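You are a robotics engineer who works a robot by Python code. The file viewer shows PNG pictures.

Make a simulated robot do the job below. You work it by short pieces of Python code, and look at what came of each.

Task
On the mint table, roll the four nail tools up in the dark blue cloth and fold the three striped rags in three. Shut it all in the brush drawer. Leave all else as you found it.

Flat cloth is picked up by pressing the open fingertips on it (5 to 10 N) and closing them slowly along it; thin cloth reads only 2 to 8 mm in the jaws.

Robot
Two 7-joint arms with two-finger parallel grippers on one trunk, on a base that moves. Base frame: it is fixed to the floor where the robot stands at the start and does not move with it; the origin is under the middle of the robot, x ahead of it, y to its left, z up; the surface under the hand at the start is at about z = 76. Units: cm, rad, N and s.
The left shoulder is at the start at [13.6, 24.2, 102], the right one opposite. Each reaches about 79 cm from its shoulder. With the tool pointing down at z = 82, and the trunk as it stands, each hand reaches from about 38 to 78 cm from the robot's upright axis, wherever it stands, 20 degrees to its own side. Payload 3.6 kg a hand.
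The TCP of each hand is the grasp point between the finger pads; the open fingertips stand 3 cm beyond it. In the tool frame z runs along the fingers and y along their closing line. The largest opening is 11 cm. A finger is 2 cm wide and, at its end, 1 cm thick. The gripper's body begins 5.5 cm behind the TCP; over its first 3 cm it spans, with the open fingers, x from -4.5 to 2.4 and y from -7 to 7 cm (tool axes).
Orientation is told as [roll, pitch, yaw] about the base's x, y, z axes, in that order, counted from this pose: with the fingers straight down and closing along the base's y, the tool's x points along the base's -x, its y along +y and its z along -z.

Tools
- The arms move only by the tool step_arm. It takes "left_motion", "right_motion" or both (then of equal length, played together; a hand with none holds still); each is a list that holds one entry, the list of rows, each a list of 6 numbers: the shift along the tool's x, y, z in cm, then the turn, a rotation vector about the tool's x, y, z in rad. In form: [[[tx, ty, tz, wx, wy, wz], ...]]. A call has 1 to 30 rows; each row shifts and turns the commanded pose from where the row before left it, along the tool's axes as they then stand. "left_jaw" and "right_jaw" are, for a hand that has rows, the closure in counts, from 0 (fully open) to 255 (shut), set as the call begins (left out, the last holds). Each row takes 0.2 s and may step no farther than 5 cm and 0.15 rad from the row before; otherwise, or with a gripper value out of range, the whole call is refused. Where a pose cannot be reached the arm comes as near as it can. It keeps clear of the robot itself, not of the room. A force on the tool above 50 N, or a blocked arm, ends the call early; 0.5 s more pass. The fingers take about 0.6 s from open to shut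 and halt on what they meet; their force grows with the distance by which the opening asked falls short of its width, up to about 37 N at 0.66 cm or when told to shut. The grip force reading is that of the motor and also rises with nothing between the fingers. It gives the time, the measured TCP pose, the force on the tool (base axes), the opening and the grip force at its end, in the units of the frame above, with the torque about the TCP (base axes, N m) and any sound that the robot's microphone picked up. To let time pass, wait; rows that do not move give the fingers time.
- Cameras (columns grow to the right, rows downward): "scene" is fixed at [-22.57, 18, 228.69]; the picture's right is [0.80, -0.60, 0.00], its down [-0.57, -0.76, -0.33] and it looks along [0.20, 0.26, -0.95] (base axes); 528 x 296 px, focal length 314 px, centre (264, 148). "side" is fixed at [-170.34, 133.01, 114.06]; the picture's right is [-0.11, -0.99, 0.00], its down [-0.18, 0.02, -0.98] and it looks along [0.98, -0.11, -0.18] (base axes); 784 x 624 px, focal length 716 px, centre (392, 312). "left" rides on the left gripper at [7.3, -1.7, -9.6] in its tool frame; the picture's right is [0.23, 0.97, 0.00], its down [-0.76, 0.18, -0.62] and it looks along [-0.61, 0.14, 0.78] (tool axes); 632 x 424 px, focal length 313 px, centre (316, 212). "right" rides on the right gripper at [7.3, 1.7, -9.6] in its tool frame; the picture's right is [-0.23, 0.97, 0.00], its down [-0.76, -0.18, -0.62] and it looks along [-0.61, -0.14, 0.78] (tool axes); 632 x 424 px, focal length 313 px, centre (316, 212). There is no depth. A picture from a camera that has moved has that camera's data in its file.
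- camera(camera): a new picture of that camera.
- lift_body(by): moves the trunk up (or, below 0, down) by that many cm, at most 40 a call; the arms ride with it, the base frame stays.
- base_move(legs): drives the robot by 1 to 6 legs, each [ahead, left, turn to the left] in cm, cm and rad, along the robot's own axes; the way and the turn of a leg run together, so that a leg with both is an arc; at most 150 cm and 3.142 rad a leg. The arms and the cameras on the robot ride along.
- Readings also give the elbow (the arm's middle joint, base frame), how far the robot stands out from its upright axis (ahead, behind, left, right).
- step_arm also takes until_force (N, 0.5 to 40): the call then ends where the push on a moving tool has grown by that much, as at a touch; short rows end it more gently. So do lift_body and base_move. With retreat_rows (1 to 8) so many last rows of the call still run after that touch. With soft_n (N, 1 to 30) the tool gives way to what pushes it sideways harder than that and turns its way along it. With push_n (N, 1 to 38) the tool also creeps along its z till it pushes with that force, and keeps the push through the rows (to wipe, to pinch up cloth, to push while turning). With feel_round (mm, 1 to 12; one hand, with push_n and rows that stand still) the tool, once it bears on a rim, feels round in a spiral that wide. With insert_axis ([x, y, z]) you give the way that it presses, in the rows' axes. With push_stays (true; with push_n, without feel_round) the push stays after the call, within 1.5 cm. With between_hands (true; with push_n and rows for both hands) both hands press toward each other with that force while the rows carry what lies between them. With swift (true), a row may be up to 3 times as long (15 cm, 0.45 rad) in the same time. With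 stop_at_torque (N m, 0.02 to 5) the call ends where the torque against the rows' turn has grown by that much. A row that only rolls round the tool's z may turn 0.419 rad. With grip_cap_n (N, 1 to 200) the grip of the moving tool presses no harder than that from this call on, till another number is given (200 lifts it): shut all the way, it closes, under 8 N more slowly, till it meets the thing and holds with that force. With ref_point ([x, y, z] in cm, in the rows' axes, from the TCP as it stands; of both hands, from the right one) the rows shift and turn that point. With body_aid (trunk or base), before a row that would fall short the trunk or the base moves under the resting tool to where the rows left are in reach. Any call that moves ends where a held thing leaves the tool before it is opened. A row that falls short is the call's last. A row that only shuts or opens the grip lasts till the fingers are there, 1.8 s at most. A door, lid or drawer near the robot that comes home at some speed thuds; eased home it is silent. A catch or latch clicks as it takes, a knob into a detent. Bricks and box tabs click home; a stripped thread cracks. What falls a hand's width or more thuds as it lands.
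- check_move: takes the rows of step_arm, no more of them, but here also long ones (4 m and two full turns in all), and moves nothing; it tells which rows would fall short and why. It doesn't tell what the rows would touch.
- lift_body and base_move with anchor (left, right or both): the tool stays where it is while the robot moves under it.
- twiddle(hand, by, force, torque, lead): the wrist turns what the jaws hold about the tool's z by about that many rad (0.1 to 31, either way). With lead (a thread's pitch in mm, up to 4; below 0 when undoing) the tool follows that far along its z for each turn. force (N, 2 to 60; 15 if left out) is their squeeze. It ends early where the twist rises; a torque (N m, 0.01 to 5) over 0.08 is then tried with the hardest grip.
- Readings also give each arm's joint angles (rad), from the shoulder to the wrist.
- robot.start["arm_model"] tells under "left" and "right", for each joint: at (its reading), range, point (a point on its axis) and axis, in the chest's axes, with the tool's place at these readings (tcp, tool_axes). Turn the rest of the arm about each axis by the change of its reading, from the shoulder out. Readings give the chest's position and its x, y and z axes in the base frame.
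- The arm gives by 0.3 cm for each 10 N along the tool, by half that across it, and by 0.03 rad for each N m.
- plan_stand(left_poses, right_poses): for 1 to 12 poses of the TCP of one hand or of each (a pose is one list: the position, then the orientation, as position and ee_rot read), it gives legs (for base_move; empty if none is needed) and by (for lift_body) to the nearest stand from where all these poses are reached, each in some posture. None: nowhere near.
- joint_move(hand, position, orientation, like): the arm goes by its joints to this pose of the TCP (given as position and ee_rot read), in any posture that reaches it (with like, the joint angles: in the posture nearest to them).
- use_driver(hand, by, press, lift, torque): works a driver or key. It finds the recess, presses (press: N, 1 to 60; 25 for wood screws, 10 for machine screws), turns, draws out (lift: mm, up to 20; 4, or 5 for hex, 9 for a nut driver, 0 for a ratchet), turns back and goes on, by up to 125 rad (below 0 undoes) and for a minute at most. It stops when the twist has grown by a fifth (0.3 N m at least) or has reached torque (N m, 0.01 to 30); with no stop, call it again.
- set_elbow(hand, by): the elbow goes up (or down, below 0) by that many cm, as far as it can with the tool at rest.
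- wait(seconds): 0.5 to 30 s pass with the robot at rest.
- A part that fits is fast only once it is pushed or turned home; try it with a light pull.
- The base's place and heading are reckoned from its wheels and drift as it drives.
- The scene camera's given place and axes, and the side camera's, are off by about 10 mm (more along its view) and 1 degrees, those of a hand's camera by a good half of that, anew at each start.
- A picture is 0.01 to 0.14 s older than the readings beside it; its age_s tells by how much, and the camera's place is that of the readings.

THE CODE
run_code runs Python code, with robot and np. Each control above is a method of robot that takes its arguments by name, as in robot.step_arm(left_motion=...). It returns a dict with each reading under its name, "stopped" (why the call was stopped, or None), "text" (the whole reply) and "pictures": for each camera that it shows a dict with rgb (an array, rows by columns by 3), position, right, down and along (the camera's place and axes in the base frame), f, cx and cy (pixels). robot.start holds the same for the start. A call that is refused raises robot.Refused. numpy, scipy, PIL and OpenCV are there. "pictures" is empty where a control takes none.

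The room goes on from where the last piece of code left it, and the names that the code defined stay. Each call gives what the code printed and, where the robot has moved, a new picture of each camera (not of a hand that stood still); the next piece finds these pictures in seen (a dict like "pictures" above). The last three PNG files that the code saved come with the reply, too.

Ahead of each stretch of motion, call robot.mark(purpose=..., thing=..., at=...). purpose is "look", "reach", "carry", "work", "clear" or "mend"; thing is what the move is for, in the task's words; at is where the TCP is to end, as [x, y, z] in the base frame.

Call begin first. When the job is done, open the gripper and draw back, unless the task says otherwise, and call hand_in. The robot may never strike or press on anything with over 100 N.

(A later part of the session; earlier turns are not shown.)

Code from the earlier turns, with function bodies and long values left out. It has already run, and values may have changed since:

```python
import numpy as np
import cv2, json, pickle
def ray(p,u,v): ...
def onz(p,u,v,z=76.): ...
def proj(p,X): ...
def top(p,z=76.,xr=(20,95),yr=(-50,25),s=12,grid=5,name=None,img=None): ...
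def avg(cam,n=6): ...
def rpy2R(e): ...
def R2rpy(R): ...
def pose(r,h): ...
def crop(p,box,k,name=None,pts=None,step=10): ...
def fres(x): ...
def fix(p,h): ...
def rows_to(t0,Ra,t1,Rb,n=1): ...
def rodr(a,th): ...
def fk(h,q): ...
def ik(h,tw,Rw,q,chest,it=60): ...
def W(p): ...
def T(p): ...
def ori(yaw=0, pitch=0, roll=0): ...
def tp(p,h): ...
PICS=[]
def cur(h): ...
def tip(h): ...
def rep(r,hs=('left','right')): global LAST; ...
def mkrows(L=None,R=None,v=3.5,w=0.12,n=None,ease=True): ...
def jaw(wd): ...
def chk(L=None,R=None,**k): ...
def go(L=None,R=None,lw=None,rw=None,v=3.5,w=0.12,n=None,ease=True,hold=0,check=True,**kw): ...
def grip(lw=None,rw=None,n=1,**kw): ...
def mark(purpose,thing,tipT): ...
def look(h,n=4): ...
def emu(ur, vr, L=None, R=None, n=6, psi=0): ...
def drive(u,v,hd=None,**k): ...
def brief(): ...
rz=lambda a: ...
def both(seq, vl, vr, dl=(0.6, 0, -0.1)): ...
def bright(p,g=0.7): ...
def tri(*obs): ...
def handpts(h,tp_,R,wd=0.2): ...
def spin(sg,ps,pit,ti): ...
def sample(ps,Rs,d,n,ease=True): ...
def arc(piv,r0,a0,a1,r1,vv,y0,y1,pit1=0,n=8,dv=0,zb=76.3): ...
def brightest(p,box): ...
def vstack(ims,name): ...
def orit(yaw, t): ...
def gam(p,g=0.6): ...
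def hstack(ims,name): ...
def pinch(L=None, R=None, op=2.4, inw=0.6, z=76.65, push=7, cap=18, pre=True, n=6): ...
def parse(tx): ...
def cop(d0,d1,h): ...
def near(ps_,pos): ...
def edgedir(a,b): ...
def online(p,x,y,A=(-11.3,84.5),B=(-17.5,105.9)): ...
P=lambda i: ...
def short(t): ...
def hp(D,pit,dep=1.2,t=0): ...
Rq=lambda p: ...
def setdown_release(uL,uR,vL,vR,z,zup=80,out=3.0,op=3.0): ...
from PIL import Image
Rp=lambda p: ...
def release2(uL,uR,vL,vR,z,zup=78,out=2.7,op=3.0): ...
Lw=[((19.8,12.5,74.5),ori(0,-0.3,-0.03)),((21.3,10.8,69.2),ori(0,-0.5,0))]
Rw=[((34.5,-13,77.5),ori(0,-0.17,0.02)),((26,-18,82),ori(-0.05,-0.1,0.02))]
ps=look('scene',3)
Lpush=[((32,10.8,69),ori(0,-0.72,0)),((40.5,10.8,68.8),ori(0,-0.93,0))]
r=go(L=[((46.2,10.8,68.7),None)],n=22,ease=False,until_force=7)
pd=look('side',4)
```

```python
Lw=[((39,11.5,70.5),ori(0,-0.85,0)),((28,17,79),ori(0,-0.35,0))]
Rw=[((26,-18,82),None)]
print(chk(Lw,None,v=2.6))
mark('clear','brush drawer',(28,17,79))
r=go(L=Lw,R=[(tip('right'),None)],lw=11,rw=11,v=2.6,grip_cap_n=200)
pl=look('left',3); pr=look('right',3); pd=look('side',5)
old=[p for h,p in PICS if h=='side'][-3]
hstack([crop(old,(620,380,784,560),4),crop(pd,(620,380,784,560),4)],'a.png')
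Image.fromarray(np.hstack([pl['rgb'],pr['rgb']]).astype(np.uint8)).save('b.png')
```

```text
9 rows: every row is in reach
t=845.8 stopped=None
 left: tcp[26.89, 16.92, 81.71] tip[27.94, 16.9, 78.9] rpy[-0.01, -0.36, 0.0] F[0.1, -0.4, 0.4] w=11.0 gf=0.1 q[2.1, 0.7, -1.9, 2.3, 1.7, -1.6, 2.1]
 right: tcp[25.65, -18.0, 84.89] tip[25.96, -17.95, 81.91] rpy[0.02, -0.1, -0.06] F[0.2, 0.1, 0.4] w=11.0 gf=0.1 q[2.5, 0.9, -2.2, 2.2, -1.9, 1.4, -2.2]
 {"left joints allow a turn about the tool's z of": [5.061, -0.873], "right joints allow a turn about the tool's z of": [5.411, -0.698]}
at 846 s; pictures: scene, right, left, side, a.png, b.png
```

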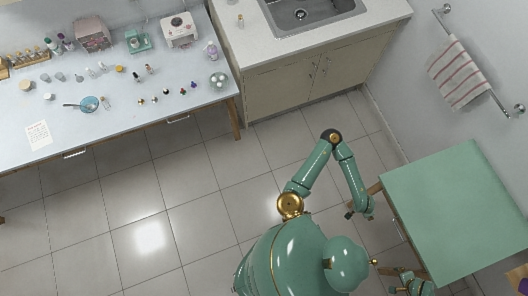

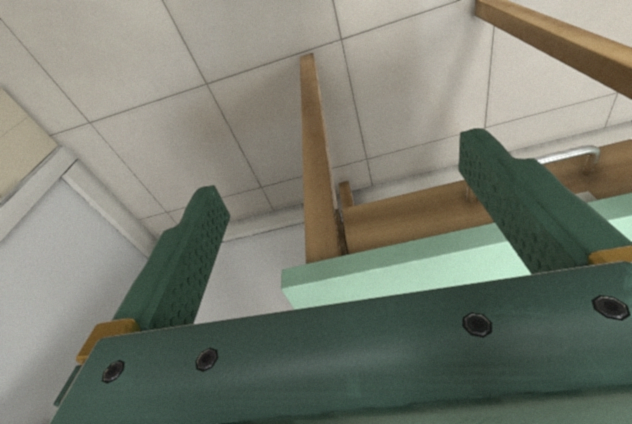

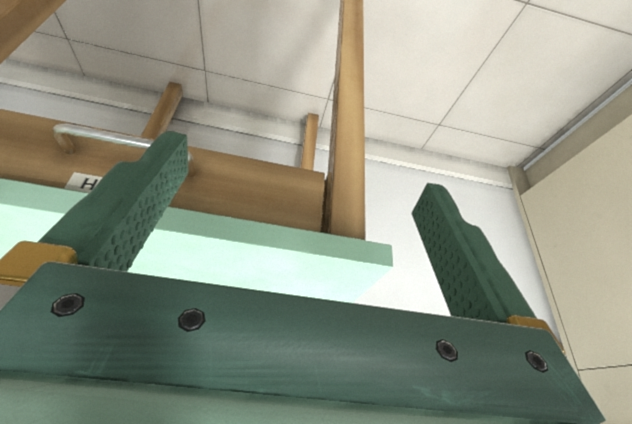

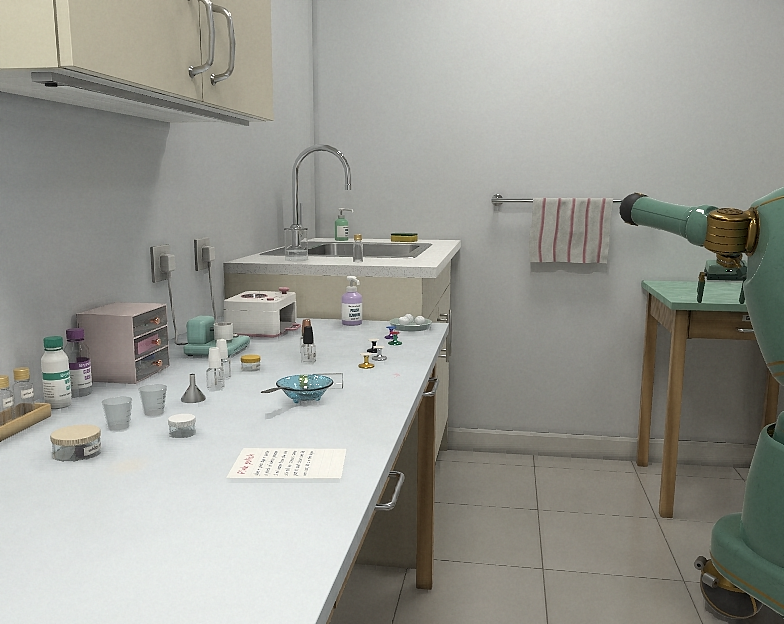

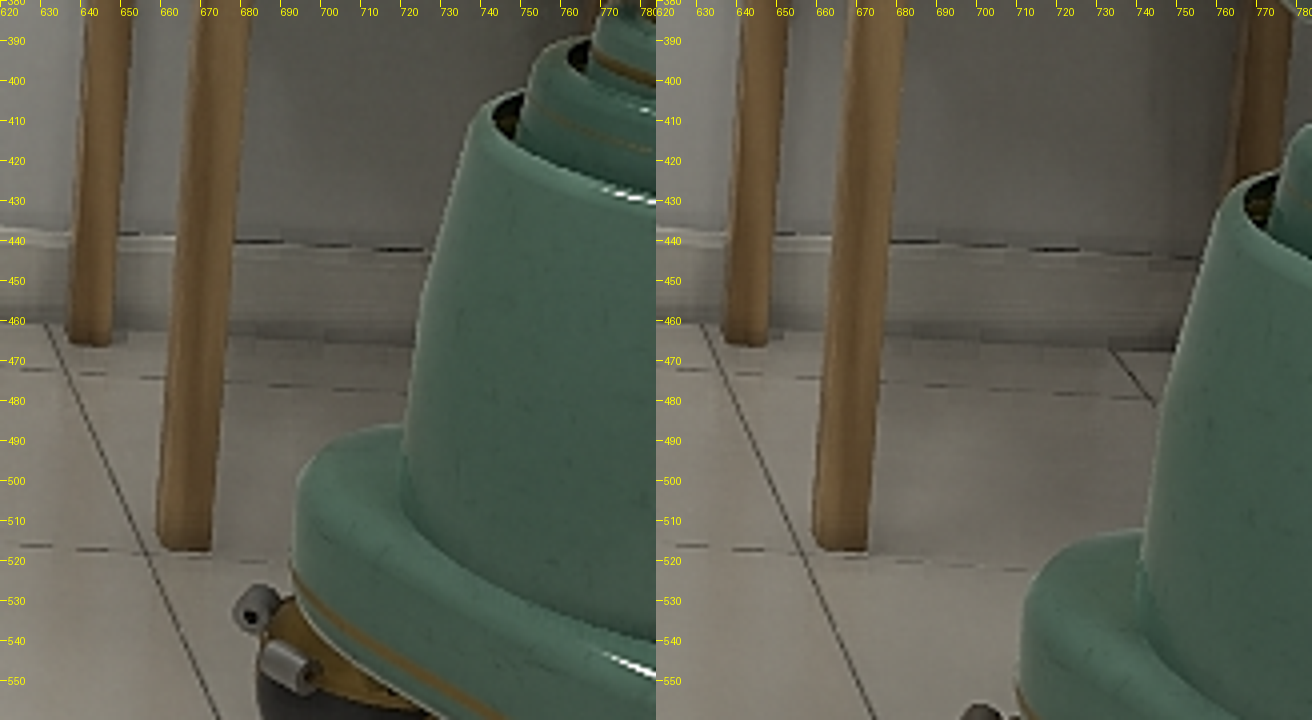

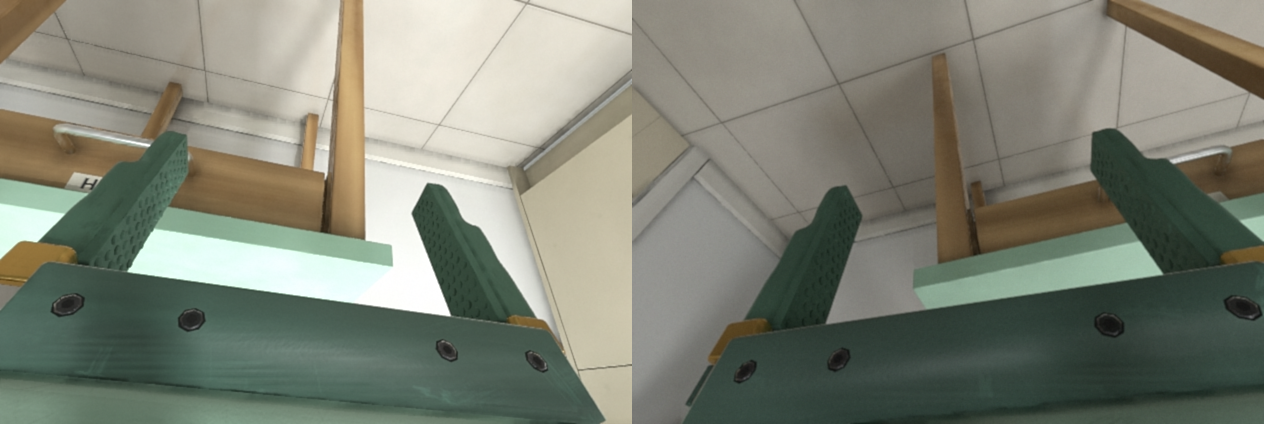

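```python
ps=look('scene',6); pd=look('side',6)
s0=robot.start['pictures']
print(list(s0))
hstack([crop(s0['scene'],(360,150,470,296),6),crop(ps,(360,150,470,296),6)],'a.png')
hstack([crop(s0['side'],(660,290,784,350),6),crop(pd,(660,290,784,350),6)],'b.png')
def df(a,b):
    a=cv2.GaussianBlur(a.astype(np.float32),(0,0),1.0); b=cv2.GaussianBlur(b.astype(np.float32),(0,0),1.0)
    a*=np.median(b/np.maximum(a,1),axis=(0,1)); return np.clip(np.abs(a-b).max(2)*4,0,255).astype(np.uint8)
d1=df(s0['scene']['rgb'],ps['rgb']); d2=df(s0['side']['rgb'],pd['rgb'])
hstack([Image.fromarray(d1).convert('RGB').resize((1056,592)),Image.fromarray(d2).convert('RGB').resize((744,592))],'c.png')
```

```text
['scene', 'right', 'left', 'side']
at 846 s; pictures: a.png, b.png, c.png
```

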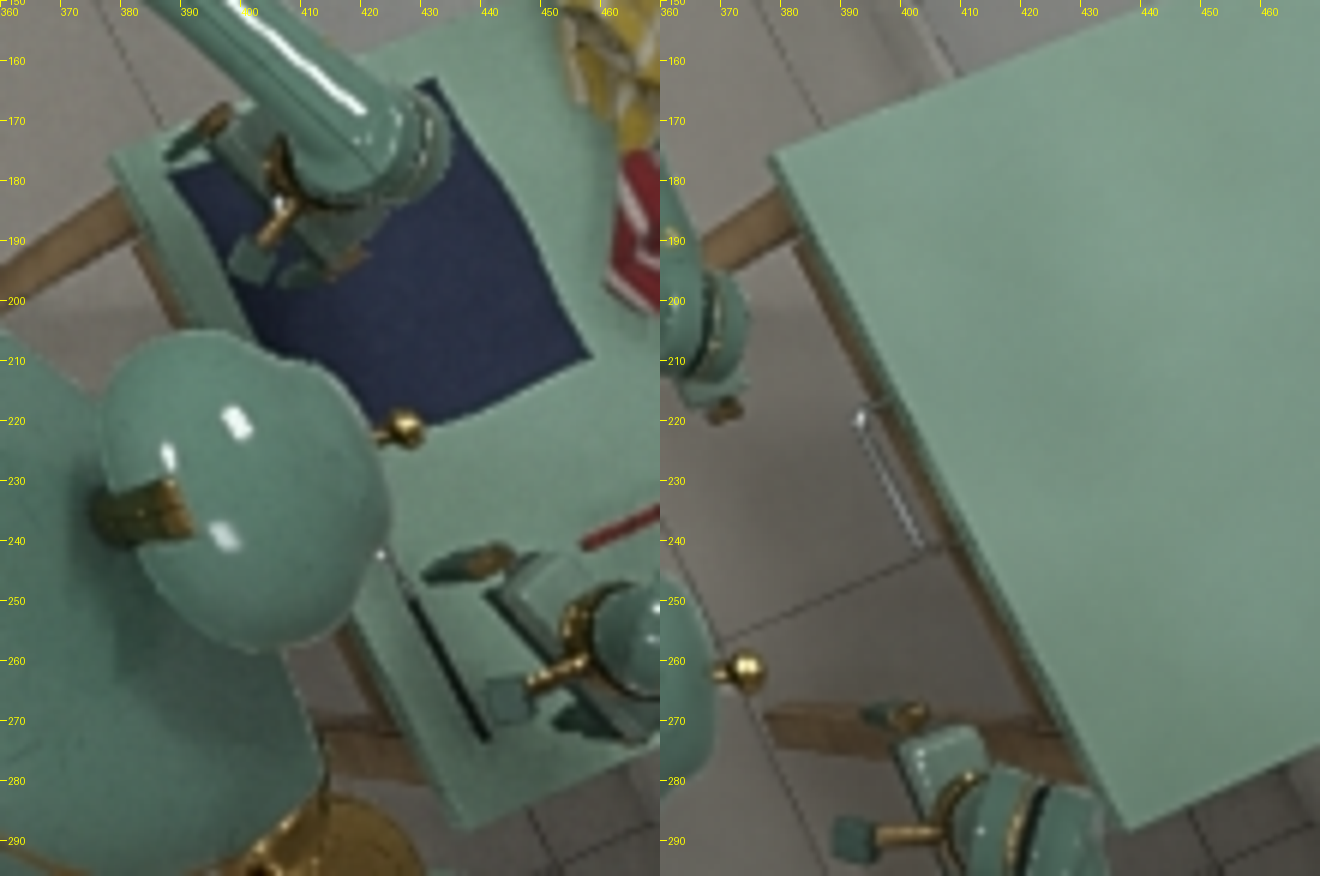

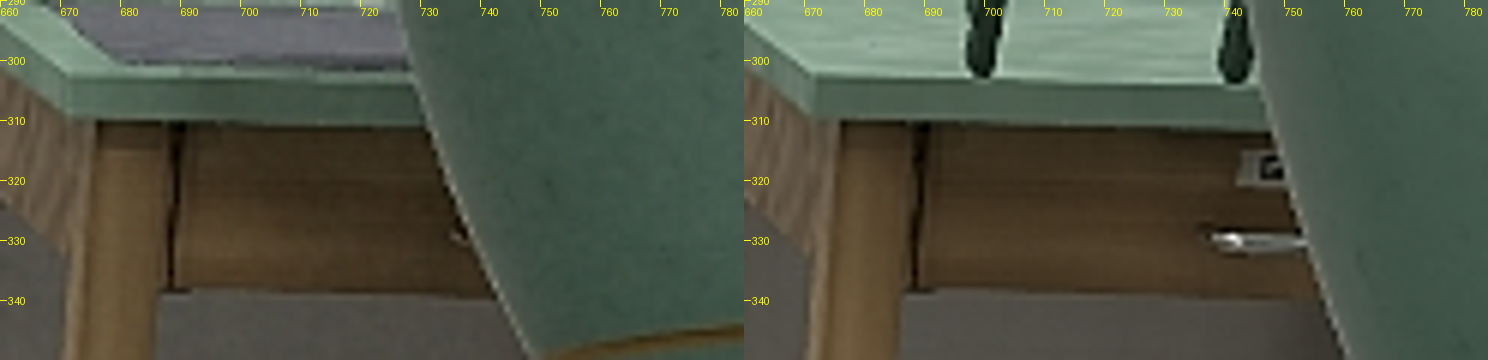

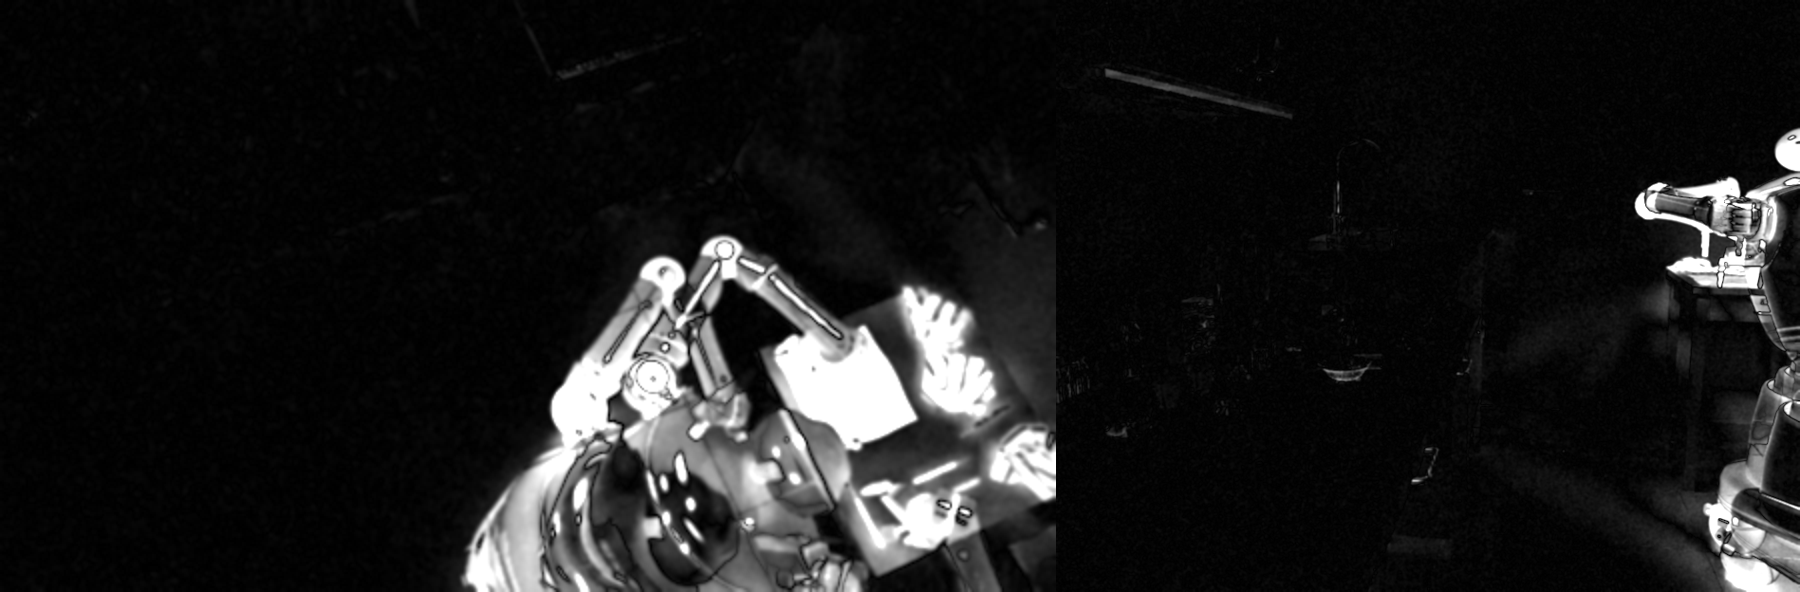

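Request:
hand_in()

```text
Handed in.
```

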